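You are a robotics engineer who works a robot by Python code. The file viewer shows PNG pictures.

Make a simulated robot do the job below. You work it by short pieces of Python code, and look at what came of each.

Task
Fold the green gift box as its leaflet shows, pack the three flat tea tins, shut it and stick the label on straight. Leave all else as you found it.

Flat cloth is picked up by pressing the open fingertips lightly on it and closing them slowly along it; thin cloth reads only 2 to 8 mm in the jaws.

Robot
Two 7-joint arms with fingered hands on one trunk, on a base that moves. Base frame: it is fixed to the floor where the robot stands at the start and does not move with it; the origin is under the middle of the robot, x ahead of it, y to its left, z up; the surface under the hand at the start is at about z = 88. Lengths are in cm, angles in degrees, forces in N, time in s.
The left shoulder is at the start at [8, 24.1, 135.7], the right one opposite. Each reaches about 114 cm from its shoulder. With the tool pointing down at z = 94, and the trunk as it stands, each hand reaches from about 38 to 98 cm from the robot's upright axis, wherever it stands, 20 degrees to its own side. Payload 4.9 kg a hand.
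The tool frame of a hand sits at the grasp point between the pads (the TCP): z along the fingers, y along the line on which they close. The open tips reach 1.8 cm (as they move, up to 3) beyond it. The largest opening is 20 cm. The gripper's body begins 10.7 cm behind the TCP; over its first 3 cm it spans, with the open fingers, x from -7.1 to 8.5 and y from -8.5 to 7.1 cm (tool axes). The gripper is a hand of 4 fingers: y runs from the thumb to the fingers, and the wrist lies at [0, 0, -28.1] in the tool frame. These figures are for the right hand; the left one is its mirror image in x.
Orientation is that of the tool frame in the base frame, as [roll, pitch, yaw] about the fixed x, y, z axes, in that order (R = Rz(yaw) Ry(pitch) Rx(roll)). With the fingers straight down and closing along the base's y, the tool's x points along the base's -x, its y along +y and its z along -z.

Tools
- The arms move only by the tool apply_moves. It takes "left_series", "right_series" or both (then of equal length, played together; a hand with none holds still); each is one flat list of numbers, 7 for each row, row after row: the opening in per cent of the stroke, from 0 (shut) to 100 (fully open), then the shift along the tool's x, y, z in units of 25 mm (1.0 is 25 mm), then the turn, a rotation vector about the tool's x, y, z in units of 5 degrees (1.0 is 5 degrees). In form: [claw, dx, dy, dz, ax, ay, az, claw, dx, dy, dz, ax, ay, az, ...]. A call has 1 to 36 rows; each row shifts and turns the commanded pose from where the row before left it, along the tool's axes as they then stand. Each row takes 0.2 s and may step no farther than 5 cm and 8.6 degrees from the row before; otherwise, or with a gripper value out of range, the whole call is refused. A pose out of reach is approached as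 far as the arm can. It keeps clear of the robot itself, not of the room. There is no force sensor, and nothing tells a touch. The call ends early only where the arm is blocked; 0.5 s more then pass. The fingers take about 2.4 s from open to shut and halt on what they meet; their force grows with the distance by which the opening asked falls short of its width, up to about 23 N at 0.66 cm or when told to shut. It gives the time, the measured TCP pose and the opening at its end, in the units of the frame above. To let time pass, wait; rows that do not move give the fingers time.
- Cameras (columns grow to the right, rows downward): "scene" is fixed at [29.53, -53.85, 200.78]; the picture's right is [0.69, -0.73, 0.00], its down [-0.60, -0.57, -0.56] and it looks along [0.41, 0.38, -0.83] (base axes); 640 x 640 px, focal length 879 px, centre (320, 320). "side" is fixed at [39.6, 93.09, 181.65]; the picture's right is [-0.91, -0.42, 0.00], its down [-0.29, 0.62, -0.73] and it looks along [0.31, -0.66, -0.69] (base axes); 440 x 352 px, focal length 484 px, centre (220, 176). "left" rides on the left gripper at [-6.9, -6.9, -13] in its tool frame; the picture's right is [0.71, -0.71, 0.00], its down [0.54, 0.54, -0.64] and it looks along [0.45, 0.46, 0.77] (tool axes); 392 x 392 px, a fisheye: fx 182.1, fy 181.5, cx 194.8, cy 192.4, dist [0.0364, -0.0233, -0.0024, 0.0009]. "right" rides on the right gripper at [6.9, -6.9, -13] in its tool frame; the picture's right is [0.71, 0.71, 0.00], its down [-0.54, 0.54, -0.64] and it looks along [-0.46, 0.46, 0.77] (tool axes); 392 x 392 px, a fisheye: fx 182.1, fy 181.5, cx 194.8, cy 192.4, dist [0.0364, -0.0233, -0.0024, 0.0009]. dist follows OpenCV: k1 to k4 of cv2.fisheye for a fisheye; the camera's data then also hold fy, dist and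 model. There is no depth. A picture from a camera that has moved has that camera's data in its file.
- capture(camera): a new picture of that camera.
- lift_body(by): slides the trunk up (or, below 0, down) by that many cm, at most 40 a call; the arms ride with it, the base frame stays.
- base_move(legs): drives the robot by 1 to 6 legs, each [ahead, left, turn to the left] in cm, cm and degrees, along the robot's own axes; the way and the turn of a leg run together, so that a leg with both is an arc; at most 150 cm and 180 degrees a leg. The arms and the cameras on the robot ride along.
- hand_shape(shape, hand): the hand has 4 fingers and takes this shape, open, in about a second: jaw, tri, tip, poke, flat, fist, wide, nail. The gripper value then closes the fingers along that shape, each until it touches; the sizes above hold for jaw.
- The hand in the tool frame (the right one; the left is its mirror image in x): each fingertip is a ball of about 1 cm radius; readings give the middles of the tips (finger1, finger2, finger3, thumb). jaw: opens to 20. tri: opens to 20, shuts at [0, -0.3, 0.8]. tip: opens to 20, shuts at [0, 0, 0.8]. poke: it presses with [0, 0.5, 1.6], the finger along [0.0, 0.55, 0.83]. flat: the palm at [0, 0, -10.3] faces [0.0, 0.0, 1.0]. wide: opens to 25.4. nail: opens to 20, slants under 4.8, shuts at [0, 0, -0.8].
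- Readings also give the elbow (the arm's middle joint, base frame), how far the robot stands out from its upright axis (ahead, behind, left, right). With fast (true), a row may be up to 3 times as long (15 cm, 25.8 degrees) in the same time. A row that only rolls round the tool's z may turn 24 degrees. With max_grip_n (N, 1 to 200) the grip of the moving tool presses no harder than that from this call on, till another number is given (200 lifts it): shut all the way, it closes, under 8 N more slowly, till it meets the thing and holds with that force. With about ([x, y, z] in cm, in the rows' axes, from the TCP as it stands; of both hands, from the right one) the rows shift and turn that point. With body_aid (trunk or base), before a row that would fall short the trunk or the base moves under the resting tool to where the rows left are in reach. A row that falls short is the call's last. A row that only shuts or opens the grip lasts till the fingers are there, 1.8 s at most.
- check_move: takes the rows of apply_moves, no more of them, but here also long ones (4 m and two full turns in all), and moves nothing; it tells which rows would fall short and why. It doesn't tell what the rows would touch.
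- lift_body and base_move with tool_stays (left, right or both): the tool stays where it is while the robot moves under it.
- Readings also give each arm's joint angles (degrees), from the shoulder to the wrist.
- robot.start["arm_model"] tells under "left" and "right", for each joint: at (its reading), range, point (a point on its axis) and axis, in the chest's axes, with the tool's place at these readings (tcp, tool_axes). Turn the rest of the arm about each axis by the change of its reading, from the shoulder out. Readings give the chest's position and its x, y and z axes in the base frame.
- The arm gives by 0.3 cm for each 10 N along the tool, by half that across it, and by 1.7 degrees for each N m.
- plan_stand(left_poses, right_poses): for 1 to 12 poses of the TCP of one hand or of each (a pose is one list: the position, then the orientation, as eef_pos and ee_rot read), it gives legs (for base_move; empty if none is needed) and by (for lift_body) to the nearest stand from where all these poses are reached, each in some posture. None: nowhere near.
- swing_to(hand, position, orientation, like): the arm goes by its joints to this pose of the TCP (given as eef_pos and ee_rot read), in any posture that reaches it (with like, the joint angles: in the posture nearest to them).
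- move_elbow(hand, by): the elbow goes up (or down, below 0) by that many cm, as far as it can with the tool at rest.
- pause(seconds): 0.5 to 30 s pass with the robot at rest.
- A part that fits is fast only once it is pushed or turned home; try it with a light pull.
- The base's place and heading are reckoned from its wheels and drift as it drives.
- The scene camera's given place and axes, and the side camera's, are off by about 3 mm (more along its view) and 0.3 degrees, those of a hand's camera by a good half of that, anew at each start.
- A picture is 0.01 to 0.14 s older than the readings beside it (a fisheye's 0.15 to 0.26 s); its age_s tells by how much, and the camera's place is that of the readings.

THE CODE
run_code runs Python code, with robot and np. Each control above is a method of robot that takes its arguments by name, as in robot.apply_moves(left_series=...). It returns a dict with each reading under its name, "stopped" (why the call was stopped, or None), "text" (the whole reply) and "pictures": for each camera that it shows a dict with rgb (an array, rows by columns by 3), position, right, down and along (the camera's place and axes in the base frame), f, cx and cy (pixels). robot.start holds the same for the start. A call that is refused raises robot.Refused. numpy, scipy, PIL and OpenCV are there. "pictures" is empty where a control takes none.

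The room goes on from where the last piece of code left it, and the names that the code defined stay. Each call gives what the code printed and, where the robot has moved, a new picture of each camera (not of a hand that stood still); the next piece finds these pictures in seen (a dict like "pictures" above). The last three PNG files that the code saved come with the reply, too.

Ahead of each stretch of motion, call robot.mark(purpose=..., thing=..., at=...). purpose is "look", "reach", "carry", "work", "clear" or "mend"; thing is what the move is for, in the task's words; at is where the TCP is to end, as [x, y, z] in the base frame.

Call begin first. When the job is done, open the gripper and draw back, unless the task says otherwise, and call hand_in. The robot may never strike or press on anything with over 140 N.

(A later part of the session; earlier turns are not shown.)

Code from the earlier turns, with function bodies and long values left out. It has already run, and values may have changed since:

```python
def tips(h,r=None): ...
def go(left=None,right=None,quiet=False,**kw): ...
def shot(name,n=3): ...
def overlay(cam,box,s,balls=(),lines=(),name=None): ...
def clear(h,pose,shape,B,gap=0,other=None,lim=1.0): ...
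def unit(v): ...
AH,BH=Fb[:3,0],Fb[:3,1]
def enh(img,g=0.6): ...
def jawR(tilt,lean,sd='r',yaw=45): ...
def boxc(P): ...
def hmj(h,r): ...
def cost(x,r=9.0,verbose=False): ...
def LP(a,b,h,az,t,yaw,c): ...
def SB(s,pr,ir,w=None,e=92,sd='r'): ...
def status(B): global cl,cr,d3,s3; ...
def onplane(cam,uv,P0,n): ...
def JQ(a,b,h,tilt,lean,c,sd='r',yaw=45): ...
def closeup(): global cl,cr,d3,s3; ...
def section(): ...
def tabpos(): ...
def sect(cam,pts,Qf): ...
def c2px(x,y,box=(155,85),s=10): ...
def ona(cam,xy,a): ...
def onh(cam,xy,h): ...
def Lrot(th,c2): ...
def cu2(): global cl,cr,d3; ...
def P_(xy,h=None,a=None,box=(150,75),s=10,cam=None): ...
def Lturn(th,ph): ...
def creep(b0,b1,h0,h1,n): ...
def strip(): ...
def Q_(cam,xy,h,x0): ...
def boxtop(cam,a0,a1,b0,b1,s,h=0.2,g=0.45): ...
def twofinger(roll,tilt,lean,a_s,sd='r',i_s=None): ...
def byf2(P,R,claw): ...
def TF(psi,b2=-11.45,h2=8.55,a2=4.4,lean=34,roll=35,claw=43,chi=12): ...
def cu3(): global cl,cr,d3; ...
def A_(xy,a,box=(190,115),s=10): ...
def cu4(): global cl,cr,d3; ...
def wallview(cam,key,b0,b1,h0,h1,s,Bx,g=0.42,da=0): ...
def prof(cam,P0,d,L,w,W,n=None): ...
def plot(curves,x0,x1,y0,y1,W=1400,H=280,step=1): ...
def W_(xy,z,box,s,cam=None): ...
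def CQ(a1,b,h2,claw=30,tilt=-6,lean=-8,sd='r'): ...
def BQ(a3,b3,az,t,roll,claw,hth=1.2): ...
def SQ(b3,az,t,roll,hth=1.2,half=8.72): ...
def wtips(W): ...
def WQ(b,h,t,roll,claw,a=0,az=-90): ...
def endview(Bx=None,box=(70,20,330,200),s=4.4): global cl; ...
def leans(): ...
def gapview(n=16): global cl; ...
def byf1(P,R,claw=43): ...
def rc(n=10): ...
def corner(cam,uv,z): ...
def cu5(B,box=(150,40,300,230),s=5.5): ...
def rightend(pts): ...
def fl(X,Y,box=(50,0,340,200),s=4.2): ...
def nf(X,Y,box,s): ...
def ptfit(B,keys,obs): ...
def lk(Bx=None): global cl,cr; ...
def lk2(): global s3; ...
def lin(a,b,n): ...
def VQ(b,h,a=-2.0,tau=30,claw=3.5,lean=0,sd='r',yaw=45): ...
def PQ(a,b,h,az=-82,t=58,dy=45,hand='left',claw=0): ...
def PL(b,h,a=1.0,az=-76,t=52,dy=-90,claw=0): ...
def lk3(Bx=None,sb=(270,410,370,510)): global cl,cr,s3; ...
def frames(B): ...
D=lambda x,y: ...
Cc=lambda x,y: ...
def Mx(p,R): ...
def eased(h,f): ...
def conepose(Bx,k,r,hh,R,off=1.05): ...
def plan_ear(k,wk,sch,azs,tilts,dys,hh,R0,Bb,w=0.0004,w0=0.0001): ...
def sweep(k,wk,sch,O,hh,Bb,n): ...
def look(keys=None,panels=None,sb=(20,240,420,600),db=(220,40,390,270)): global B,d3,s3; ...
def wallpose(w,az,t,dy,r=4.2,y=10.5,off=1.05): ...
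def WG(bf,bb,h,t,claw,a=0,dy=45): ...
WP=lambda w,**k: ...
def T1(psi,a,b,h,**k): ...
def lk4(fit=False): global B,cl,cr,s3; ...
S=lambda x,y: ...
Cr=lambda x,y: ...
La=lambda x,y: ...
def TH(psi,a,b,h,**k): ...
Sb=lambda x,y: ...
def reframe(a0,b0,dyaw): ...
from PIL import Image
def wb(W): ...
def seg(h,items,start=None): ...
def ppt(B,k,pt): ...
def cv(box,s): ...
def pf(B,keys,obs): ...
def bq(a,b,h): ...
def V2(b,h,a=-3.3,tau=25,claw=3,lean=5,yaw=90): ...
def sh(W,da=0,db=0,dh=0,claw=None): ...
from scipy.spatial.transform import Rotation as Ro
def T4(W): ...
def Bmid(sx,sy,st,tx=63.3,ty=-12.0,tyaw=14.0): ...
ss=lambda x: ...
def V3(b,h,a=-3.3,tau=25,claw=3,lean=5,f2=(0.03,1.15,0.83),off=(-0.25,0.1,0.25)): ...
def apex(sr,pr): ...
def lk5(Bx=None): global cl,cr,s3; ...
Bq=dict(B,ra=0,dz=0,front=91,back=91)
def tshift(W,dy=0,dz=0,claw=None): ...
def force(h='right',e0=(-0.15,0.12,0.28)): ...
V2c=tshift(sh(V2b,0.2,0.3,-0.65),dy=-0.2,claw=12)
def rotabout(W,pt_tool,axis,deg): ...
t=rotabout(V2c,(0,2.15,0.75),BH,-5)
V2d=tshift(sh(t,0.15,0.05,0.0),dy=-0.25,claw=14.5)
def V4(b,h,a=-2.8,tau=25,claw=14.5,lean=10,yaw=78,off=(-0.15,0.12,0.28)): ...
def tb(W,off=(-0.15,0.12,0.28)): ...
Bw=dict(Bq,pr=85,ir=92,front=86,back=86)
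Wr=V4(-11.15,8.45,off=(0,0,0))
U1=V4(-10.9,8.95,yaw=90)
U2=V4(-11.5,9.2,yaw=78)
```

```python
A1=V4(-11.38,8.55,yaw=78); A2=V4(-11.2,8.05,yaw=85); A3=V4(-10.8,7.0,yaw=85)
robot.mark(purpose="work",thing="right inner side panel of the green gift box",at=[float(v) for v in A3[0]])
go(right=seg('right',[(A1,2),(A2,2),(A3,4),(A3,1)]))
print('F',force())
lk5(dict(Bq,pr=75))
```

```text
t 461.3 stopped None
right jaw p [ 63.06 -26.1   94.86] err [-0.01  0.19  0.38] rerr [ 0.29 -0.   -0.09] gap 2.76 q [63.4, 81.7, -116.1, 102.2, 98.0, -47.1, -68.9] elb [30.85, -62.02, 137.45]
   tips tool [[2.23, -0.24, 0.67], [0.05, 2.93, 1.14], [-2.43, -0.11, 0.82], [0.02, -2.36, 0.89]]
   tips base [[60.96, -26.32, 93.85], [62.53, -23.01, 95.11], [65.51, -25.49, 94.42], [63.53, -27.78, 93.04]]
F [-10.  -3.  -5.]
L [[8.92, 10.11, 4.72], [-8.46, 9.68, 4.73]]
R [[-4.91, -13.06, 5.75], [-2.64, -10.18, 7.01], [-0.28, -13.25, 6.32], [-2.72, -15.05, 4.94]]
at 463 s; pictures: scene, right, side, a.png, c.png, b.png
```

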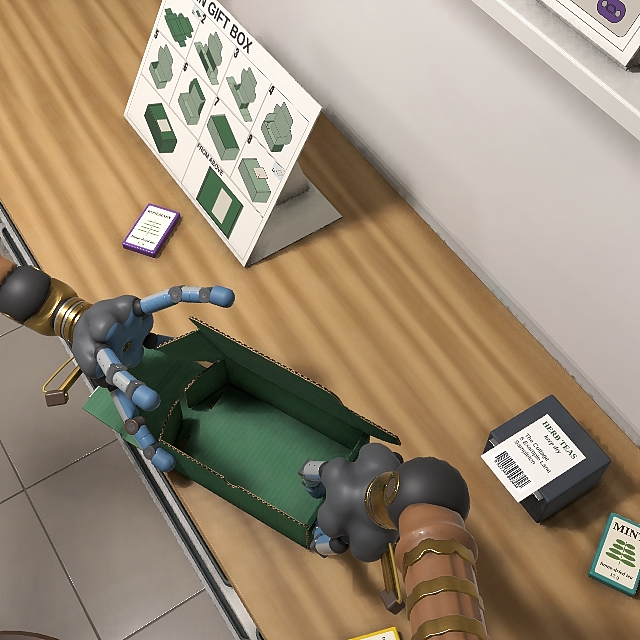

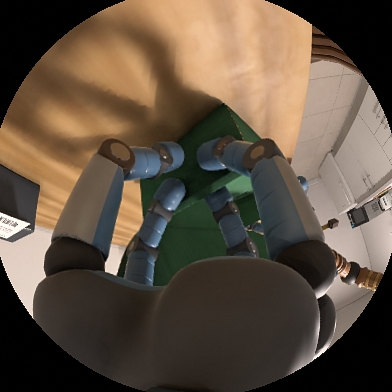

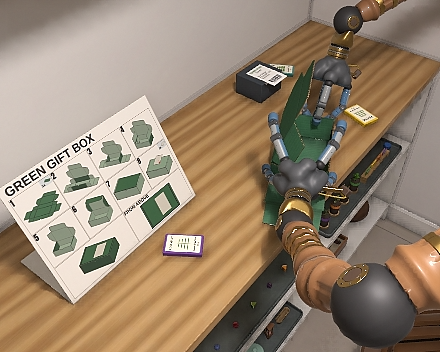

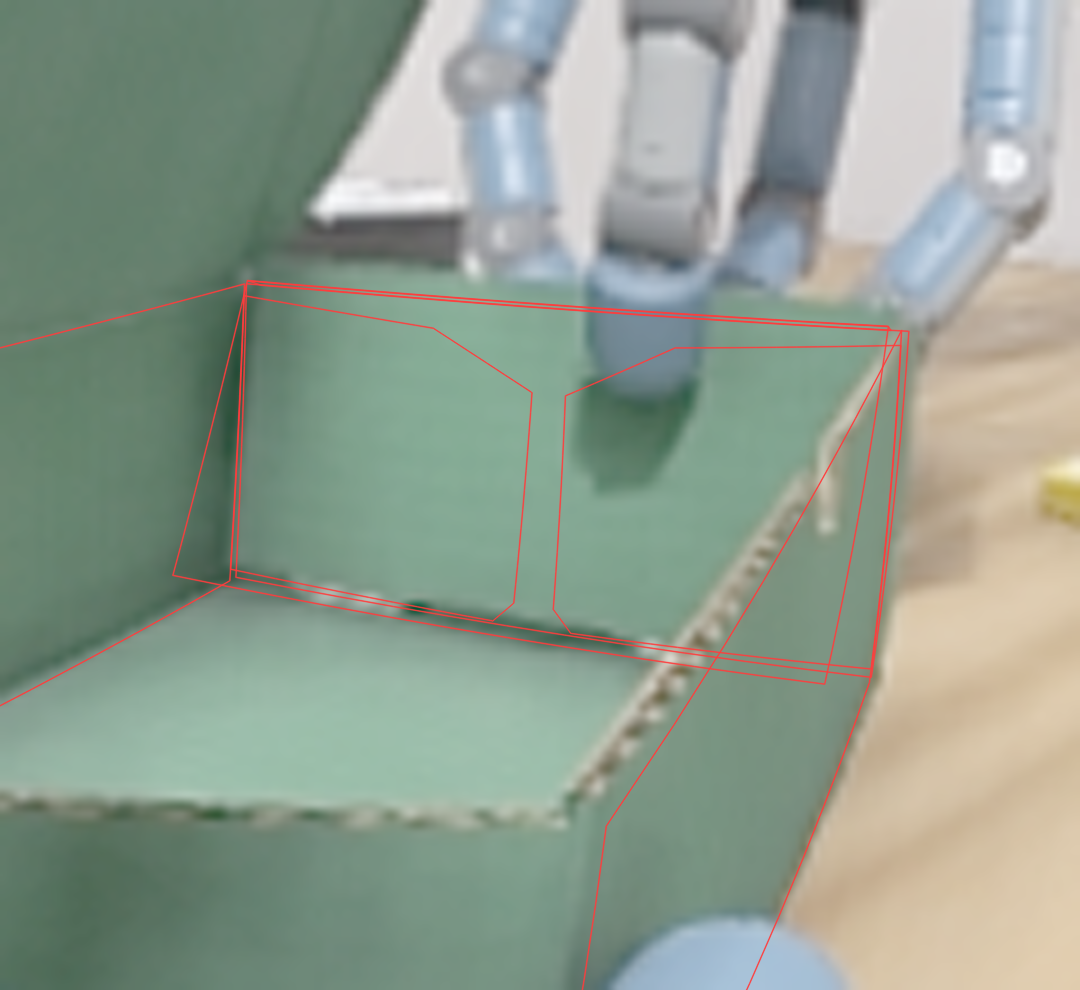

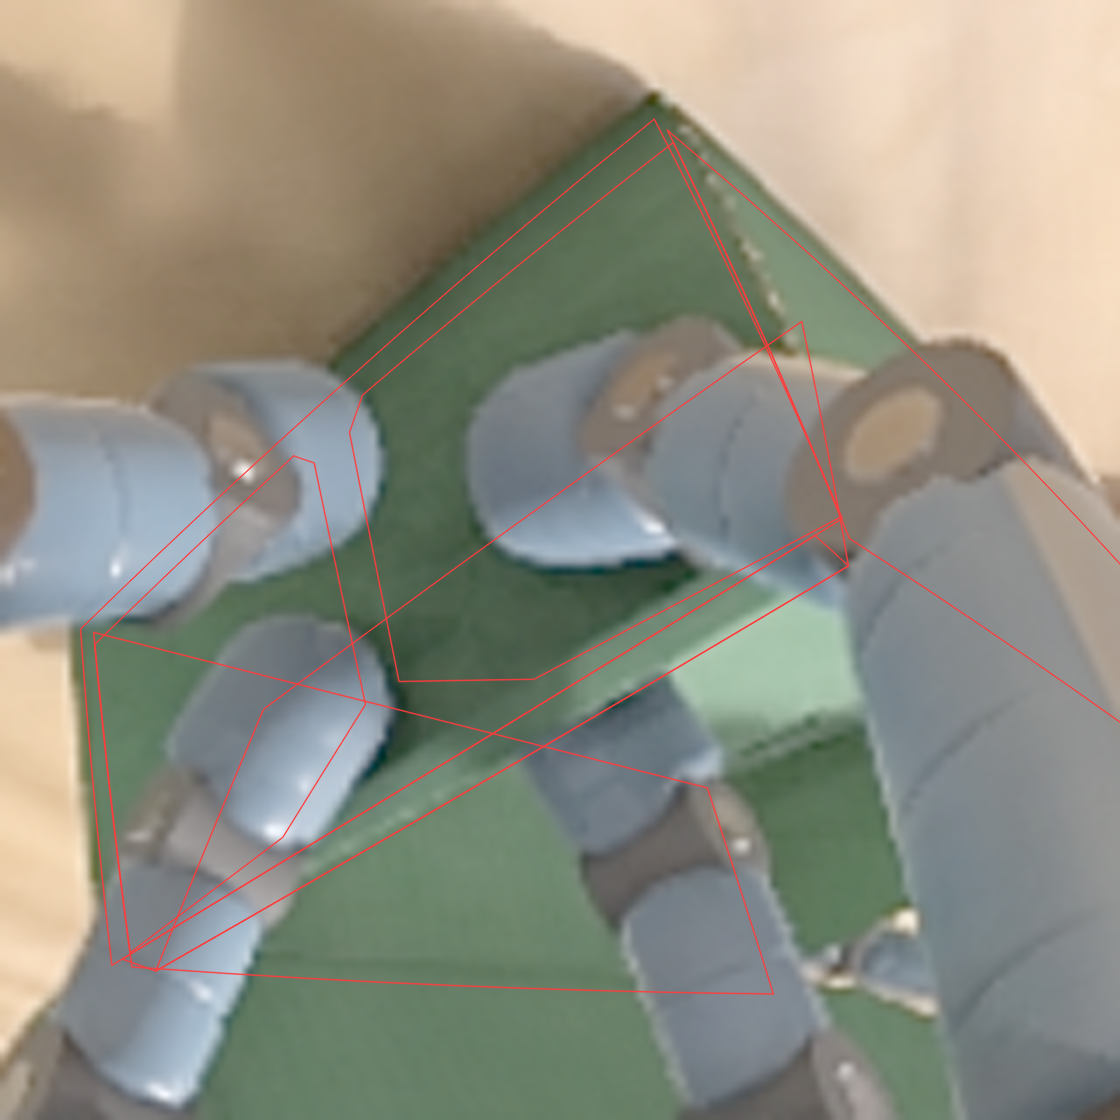

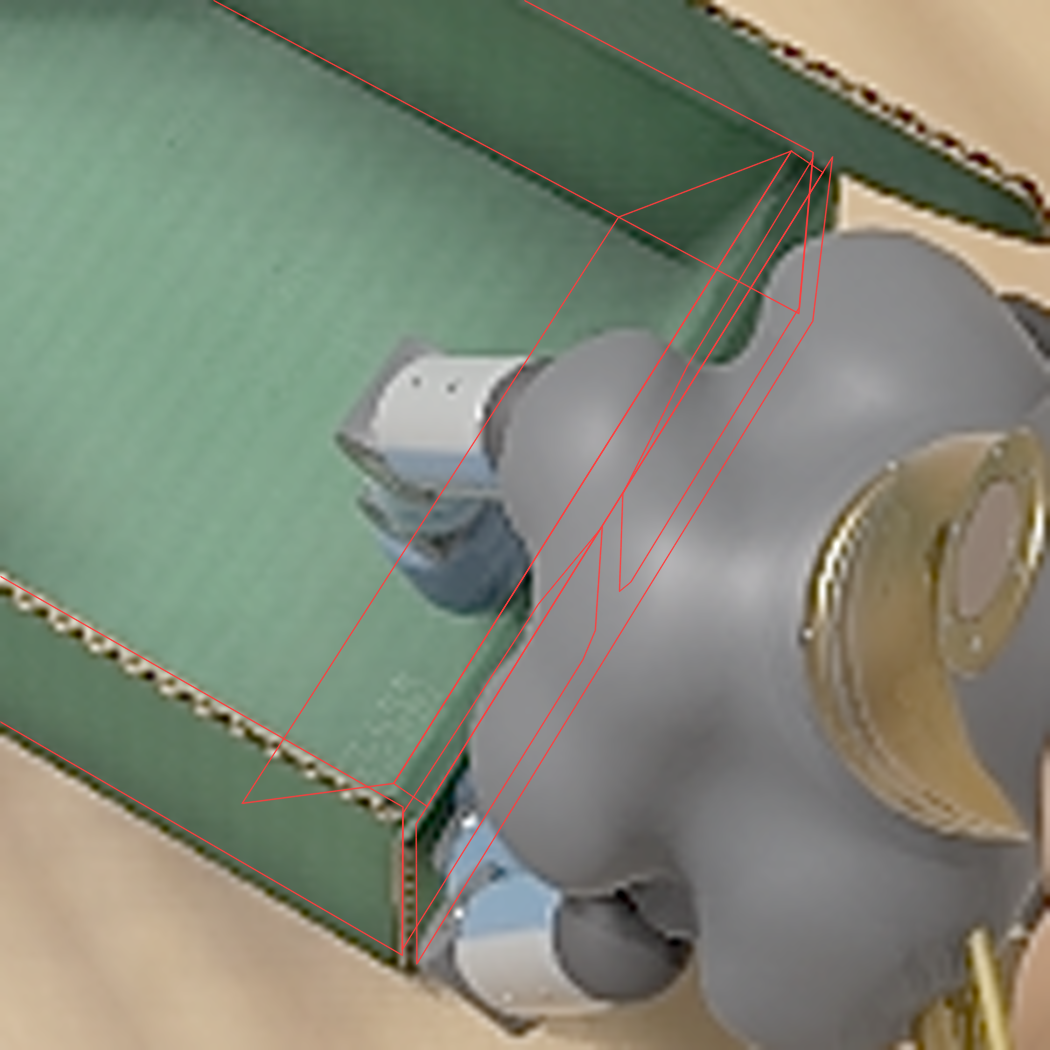

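```python
A4=sh(A3,0.1,-0.1,-2.6)
robot.mark(purpose="work",thing="right inner side panel of the green gift box",at=[float(v) for v in A4[0]])
go(right=seg('right',[(A4,7)]))
print('F',force())
lk5(dict(Bq,pr=80,ir=100))
```

```text
t 464.6 stopped None
right jaw p [ 63.1  -26.19  92.8 ] err [-0.09  0.18  0.92] rerr [0.18 0.08 0.4 ] gap 2.88 q [62.8, 79.5, -116.8, 99.8, 97.2, -47.1, -70.7] elb [31.4, -61.28, 135.76]
   tips tool [[2.3, -0.07, 0.69], [0.02, 2.77, 0.86], [-2.39, 0.01, 0.82], [0.02, -2.36, 0.89]]
   tips base [[60.9, -26.28, 91.84], [62.59, -23.37, 93.23], [65.48, -25.46, 92.4], [63.59, -27.87, 90.98]]
F [ -7. -11. -26.]
L [[8.91, 10.08, 4.83], [-8.64, 9.56, 4.69]]
R [[-4.96, -13.01, 3.74], [-2.66, -10.54, 5.13], [-0.3, -13.22, 4.3], [-2.69, -15.15, 2.88]]
at 465 s; pictures: scene, right, side, a.png, c.png, b.png
```

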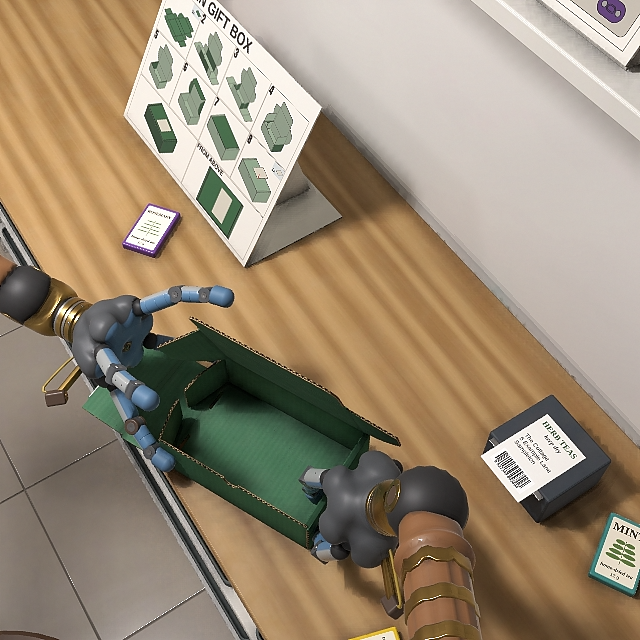

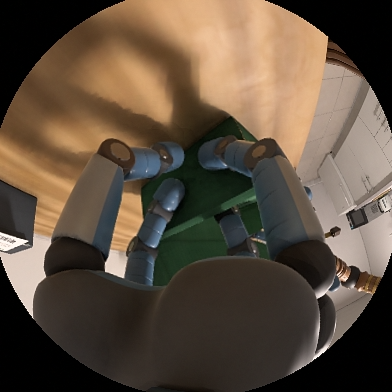

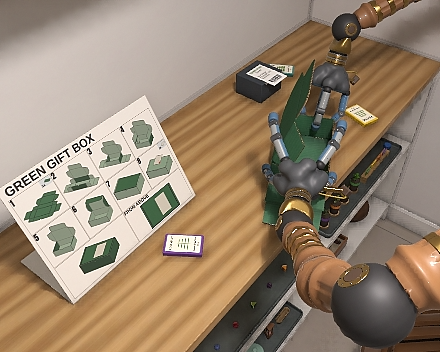

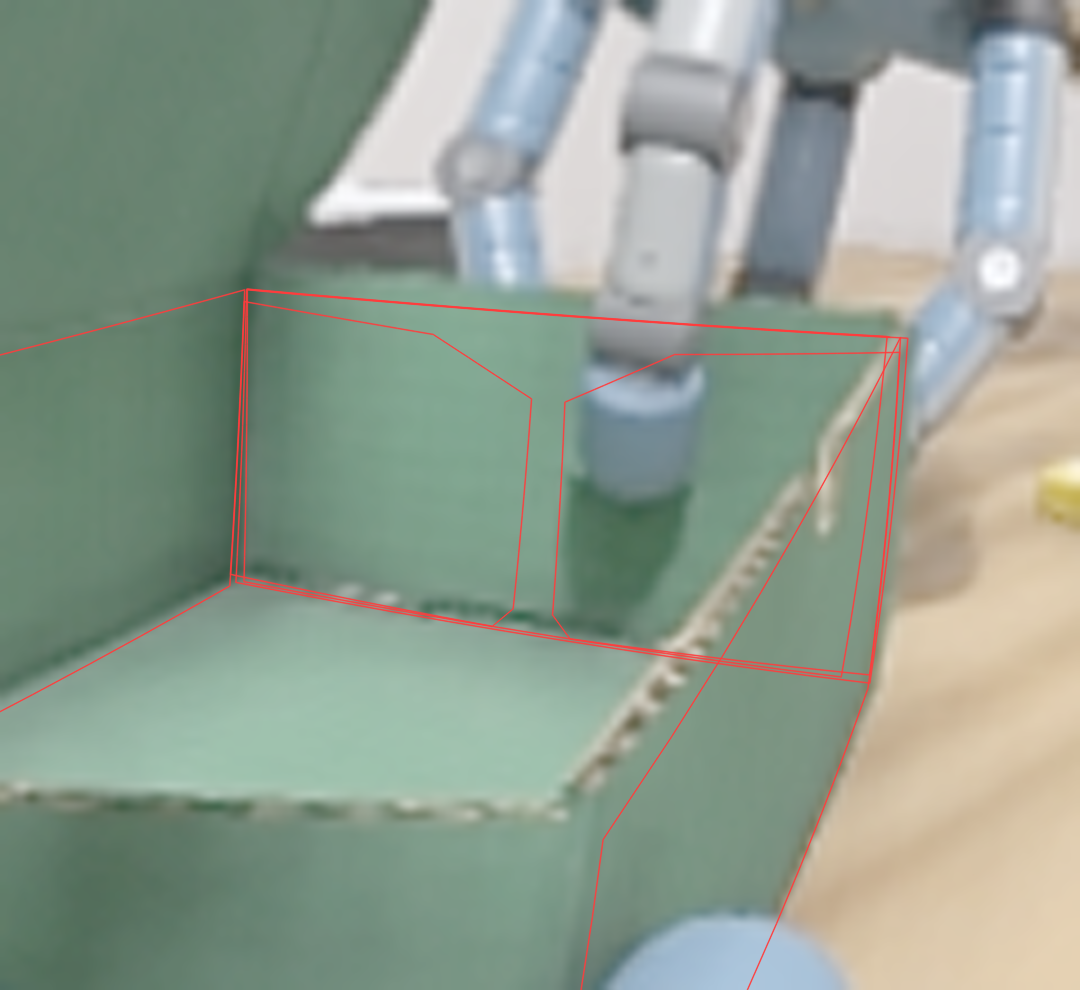

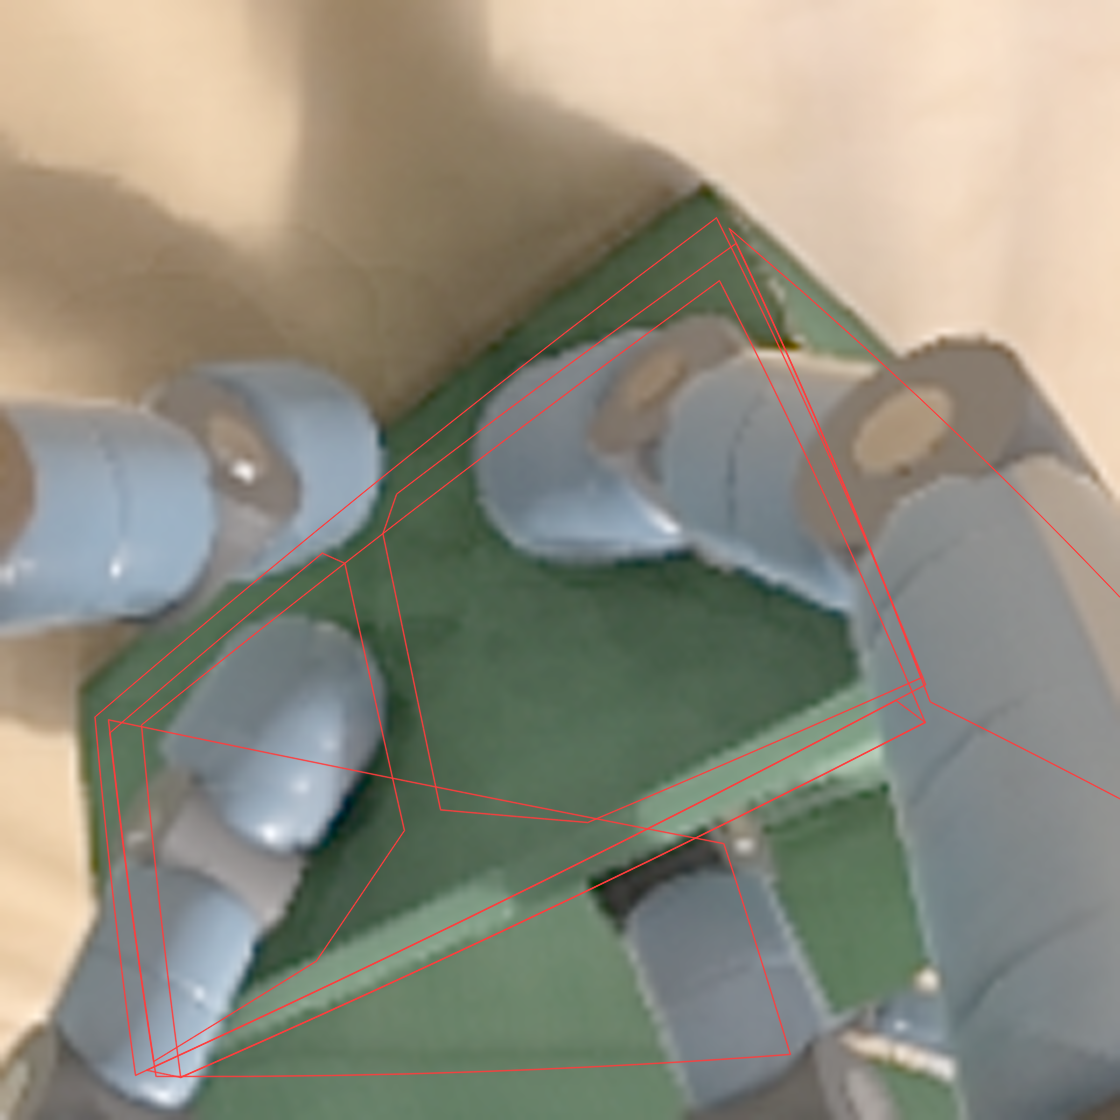

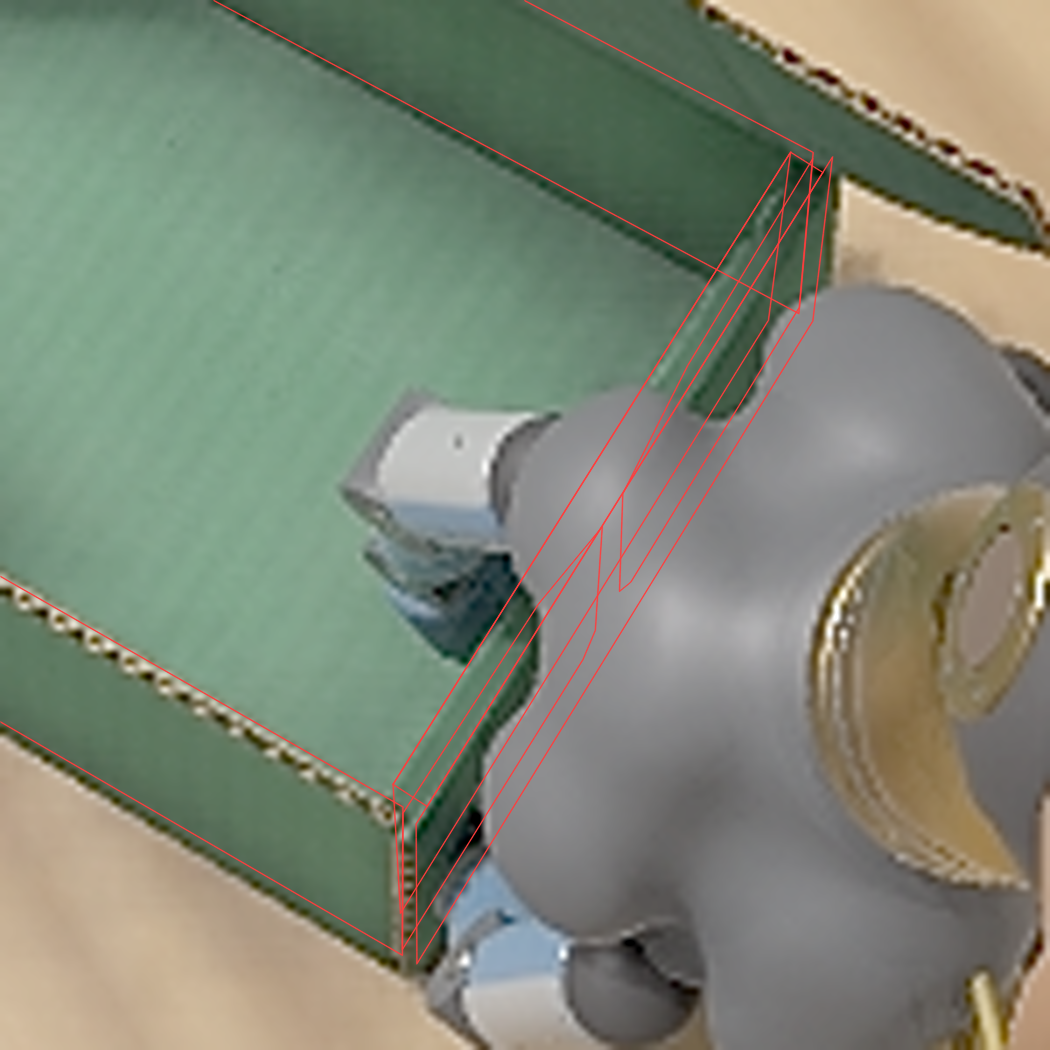

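```python
cl=shot('left',16); d3=shot('side',12); s3=shot('scene',12)
def rot(n): Image.fromarray(np.rot90(np.array(Image.open(n)),-1)).save(n)
overlay(dict(cl,rgb=enh(cl['rgb'],0.42)),(240,85,275,160),15,lines=[],name='a.png'); rot('a.png')
overlay(dict(d3,rgb=enh(d3['rgb'],0.45)),(295,105,345,150),22,lines=[],name='b.png')
overlay(dict(s3,rgb=enh(s3['rgb'],0.45)),(295,420,385,555),8,lines=[],name='c.png')
```

```text
at 465 s; pictures: a.png, b.png, c.png
```

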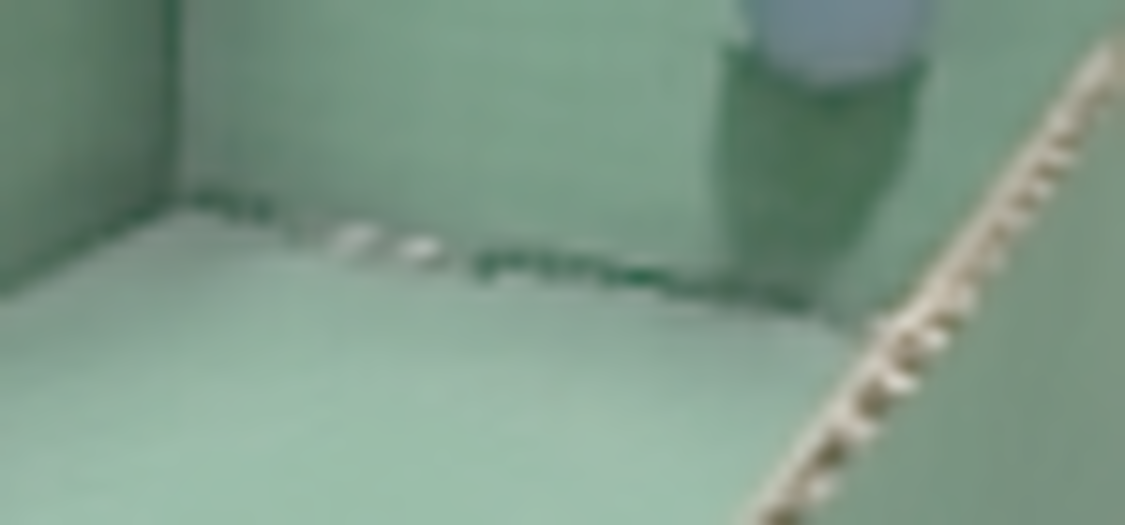

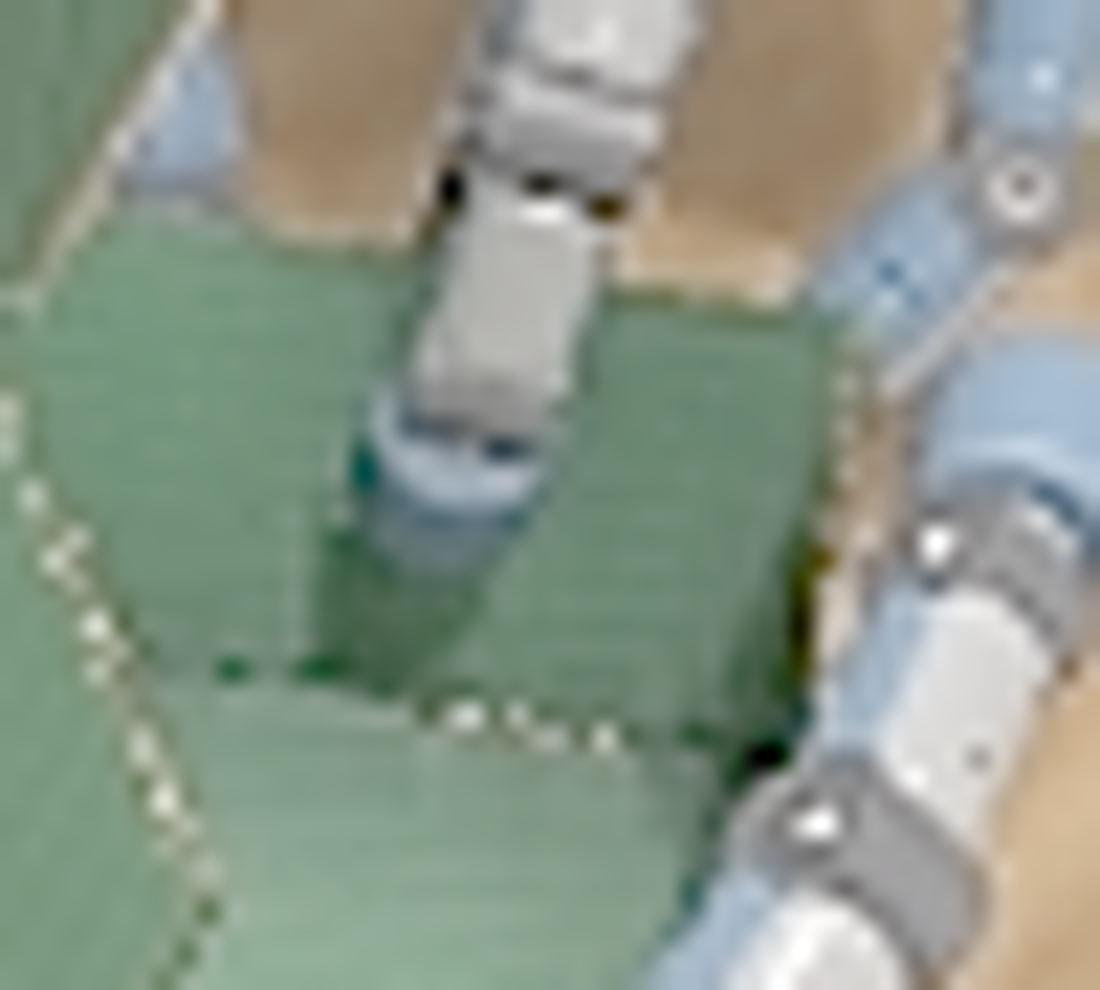

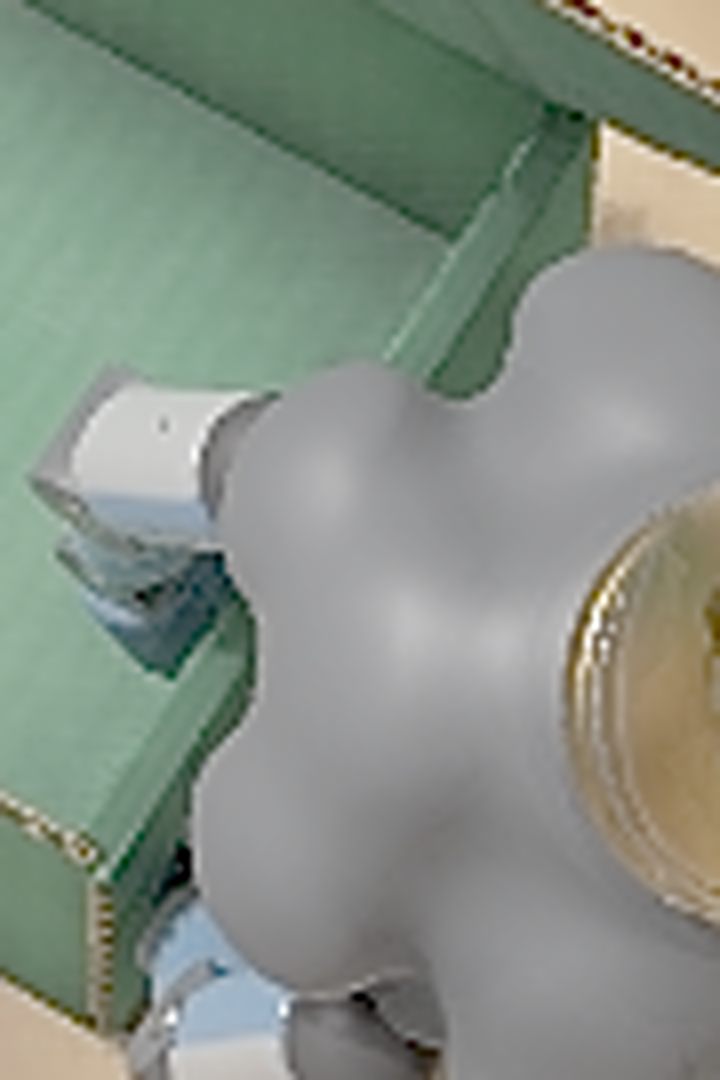

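```python
A5=tshift(sh(A4,0,0.1,-0.9),dy=0.25,claw=9)
go(right=seg('right',[(sh(A4,claw=9),1),(A5,3),(A5,2)]))
print('F',force())
print('R',[boxc(p).round(2).tolist() for p in tips('right')])
cl=shot('left',16); d3=shot('side',12); s3=shot('scene',12)
overlay(dict(cl,rgb=enh(cl['rgb'],0.42)),(210,75,275,160),12,lines=[],name='a.png'); rot('a.png')
overlay(dict(d3,rgb=enh(d3['rgb'],0.45)),(295,105,345,150),22,lines=[],name='b.png')
overlay(dict(s3,rgb=enh(s3['rgb'],0.45)),(295,420,385,555),8,lines=[],name='c.png')
```

```text
t 466.3 stopped None
right jaw p [ 63.04 -26.    91.86] err [-0.08  0.05  0.77] rerr [ 0.29 -0.   -0.19] gap 2.54 q [62.8, 78.8, -117.3, 99.6, 96.1, -46.2, -69.9] elb [31.36, -61.22, 135.12]
   tips tool [[0.91, -0.22, 0.09], [0.04, 2.34, 0.6], [-0.83, -0.09, 0.01], [-0.09, -1.24, 0.28]]
   tips base [[62.19, -26.28, 91.56], [62.61, -23.67, 92.34], [63.87, -25.96, 91.93], [63.37, -26.95, 91.08]]
F [ -6.  -1. -19.]
R [[-3.69, -13.29, 3.46], [-2.71, -10.84, 4.24], [-1.99, -13.35, 3.83], [-2.69, -14.21, 2.98]]
at 473 s; pictures: scene, right, side, a.png, b.png, c.png
```

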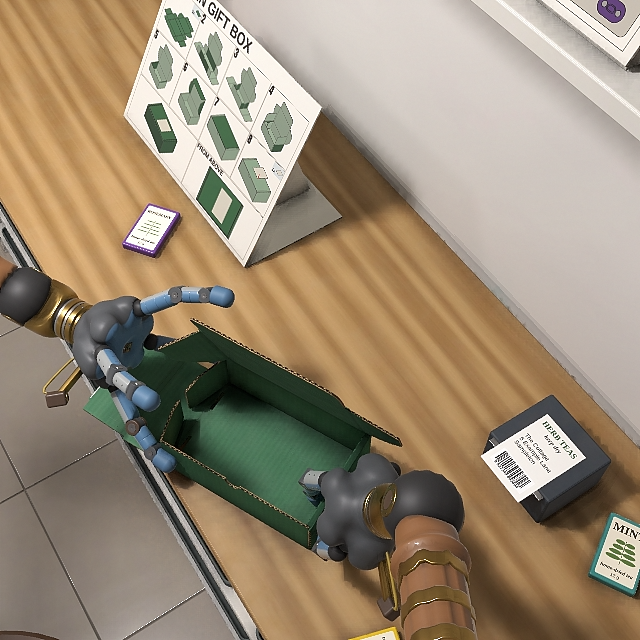

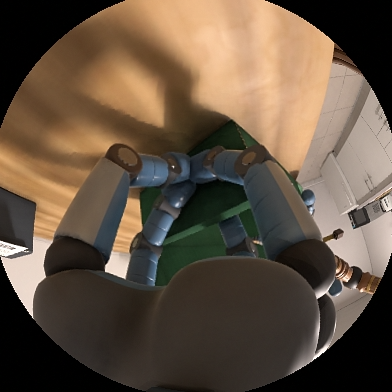

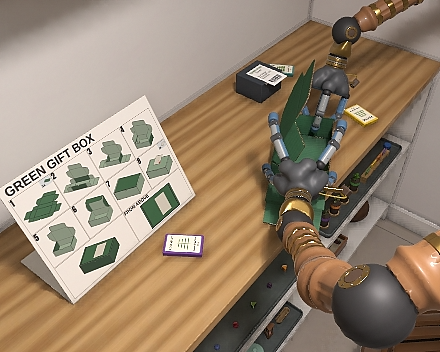

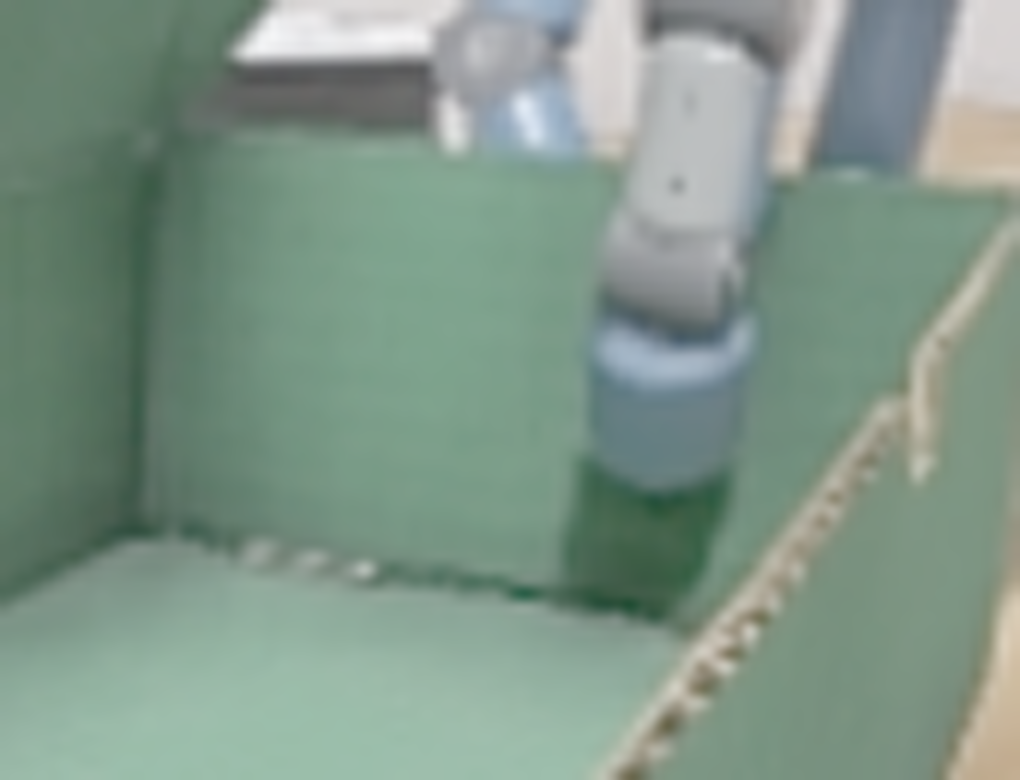

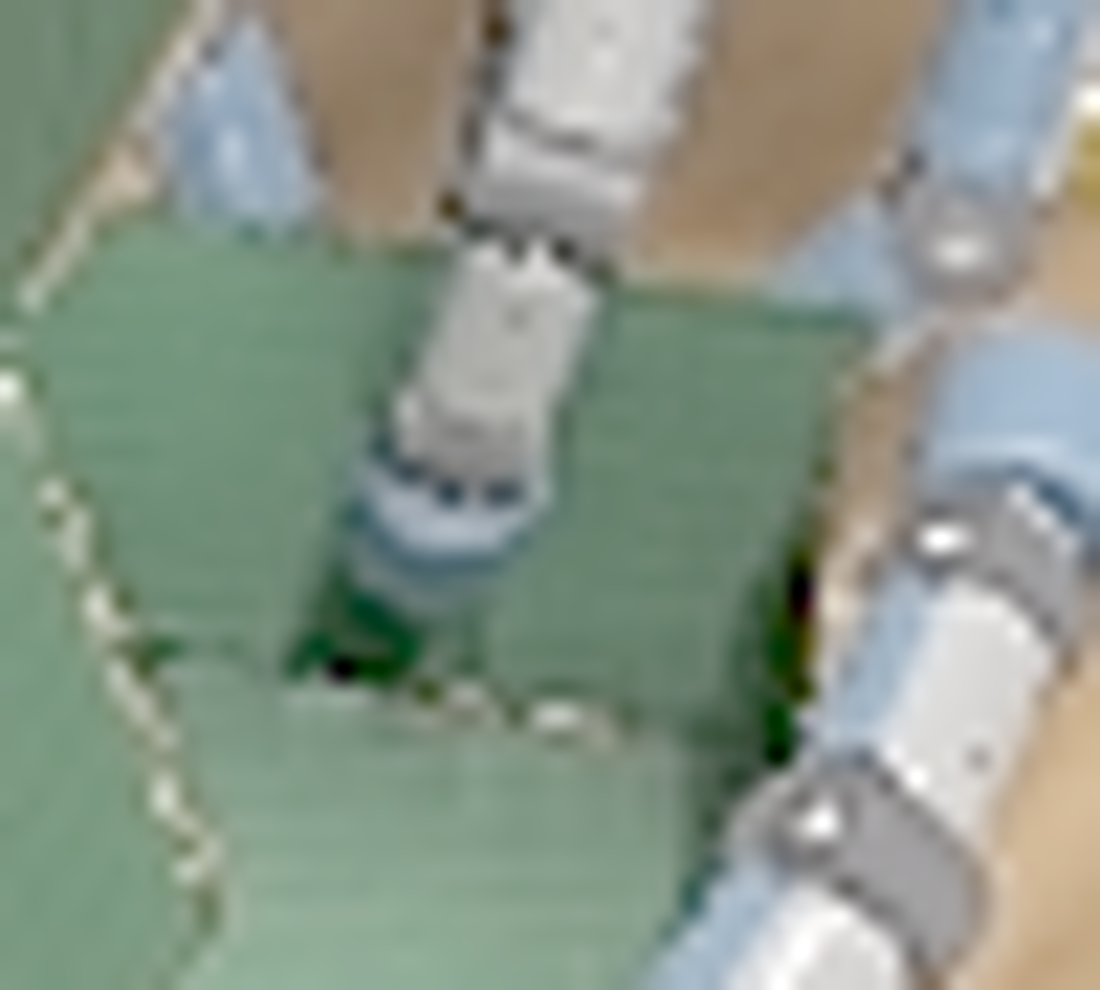

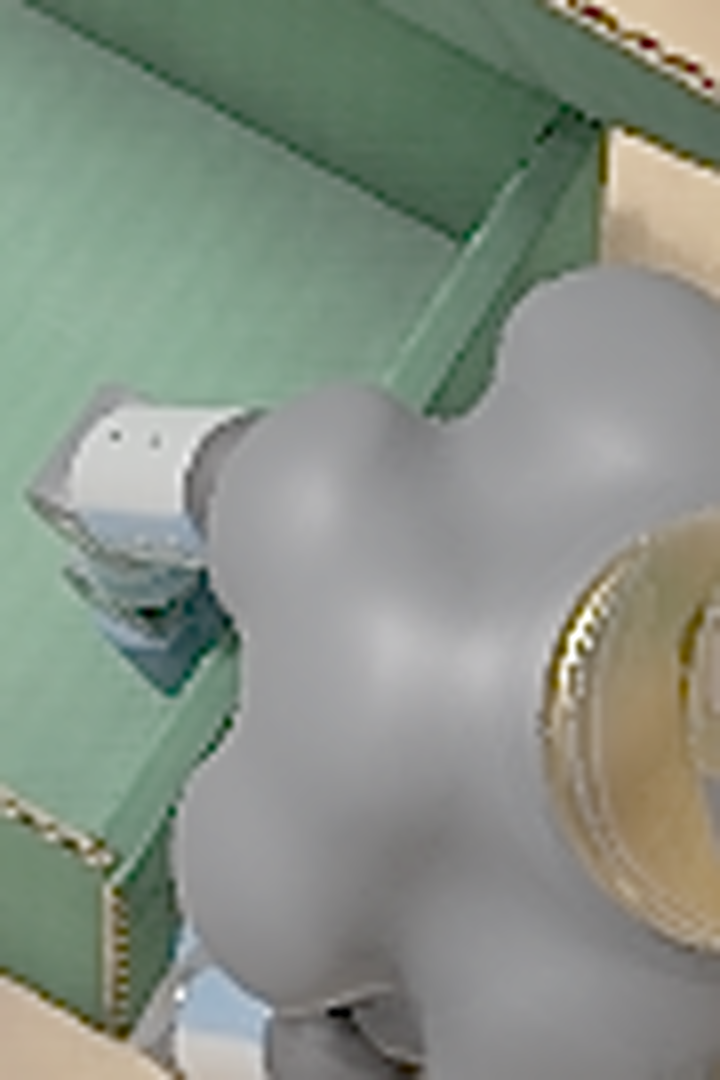

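```python
A6=sh(A5,0,0,-0.7); A7=sh(A5,0,-0.15,0.5,claw=22)
go(right=seg('right',[(A6,2),(A6,1),(A7,3),(A7,1)]))
print('F',force())
print('R',[boxc(p).round(2).tolist() for p in tips('right')])
cl=shot('left',10); d3=shot('side',8); s3=shot('scene',8)
overlay(dict(cl,rgb=enh(cl['rgb'],0.42)),(210,75,275,160),12,lines=[],name='a.png'); rot('a.png')
overlay(dict(d3,rgb=enh(d3['rgb'],0.45)),(295,105,345,150),22,lines=[],name='b.png')
overlay(dict(s3,rgb=enh(s3['rgb'],0.45)),(275,420,385,555),8,lines=[],name='c.png')
```

```text
t 476.4 stopped None
right jaw p [ 63.1  -26.21  91.8 ] err [-0.06 -0.01  0.21] rerr [ 0.09 -0.03 -0.11] gap 4.39 q [62.8, 79.4, -117.6, 99.9, 96.5, -46.1, -70.0] elb [31.21, -61.58, 135.5]
   tips tool [[3.58, -0.25, 0.89], [0.1, 3.55, 0.89], [-3.13, -0.03, 0.82], [0.1, -3.14, 0.85]]
   tips base [[59.69, -26.53, 90.41], [62.4, -22.69, 92.52], [66.23, -25.43, 91.49], [63.64, -28.62, 89.67]]
F [-4. 10.  4.]
R [[-6.19, -12.98, 2.31], [-2.7, -9.84, 4.42], [0.43, -13.36, 3.39], [-2.8, -15.89, 1.57]]
at 477 s; pictures: scene, right, side, a.png, b.png, c.png
```

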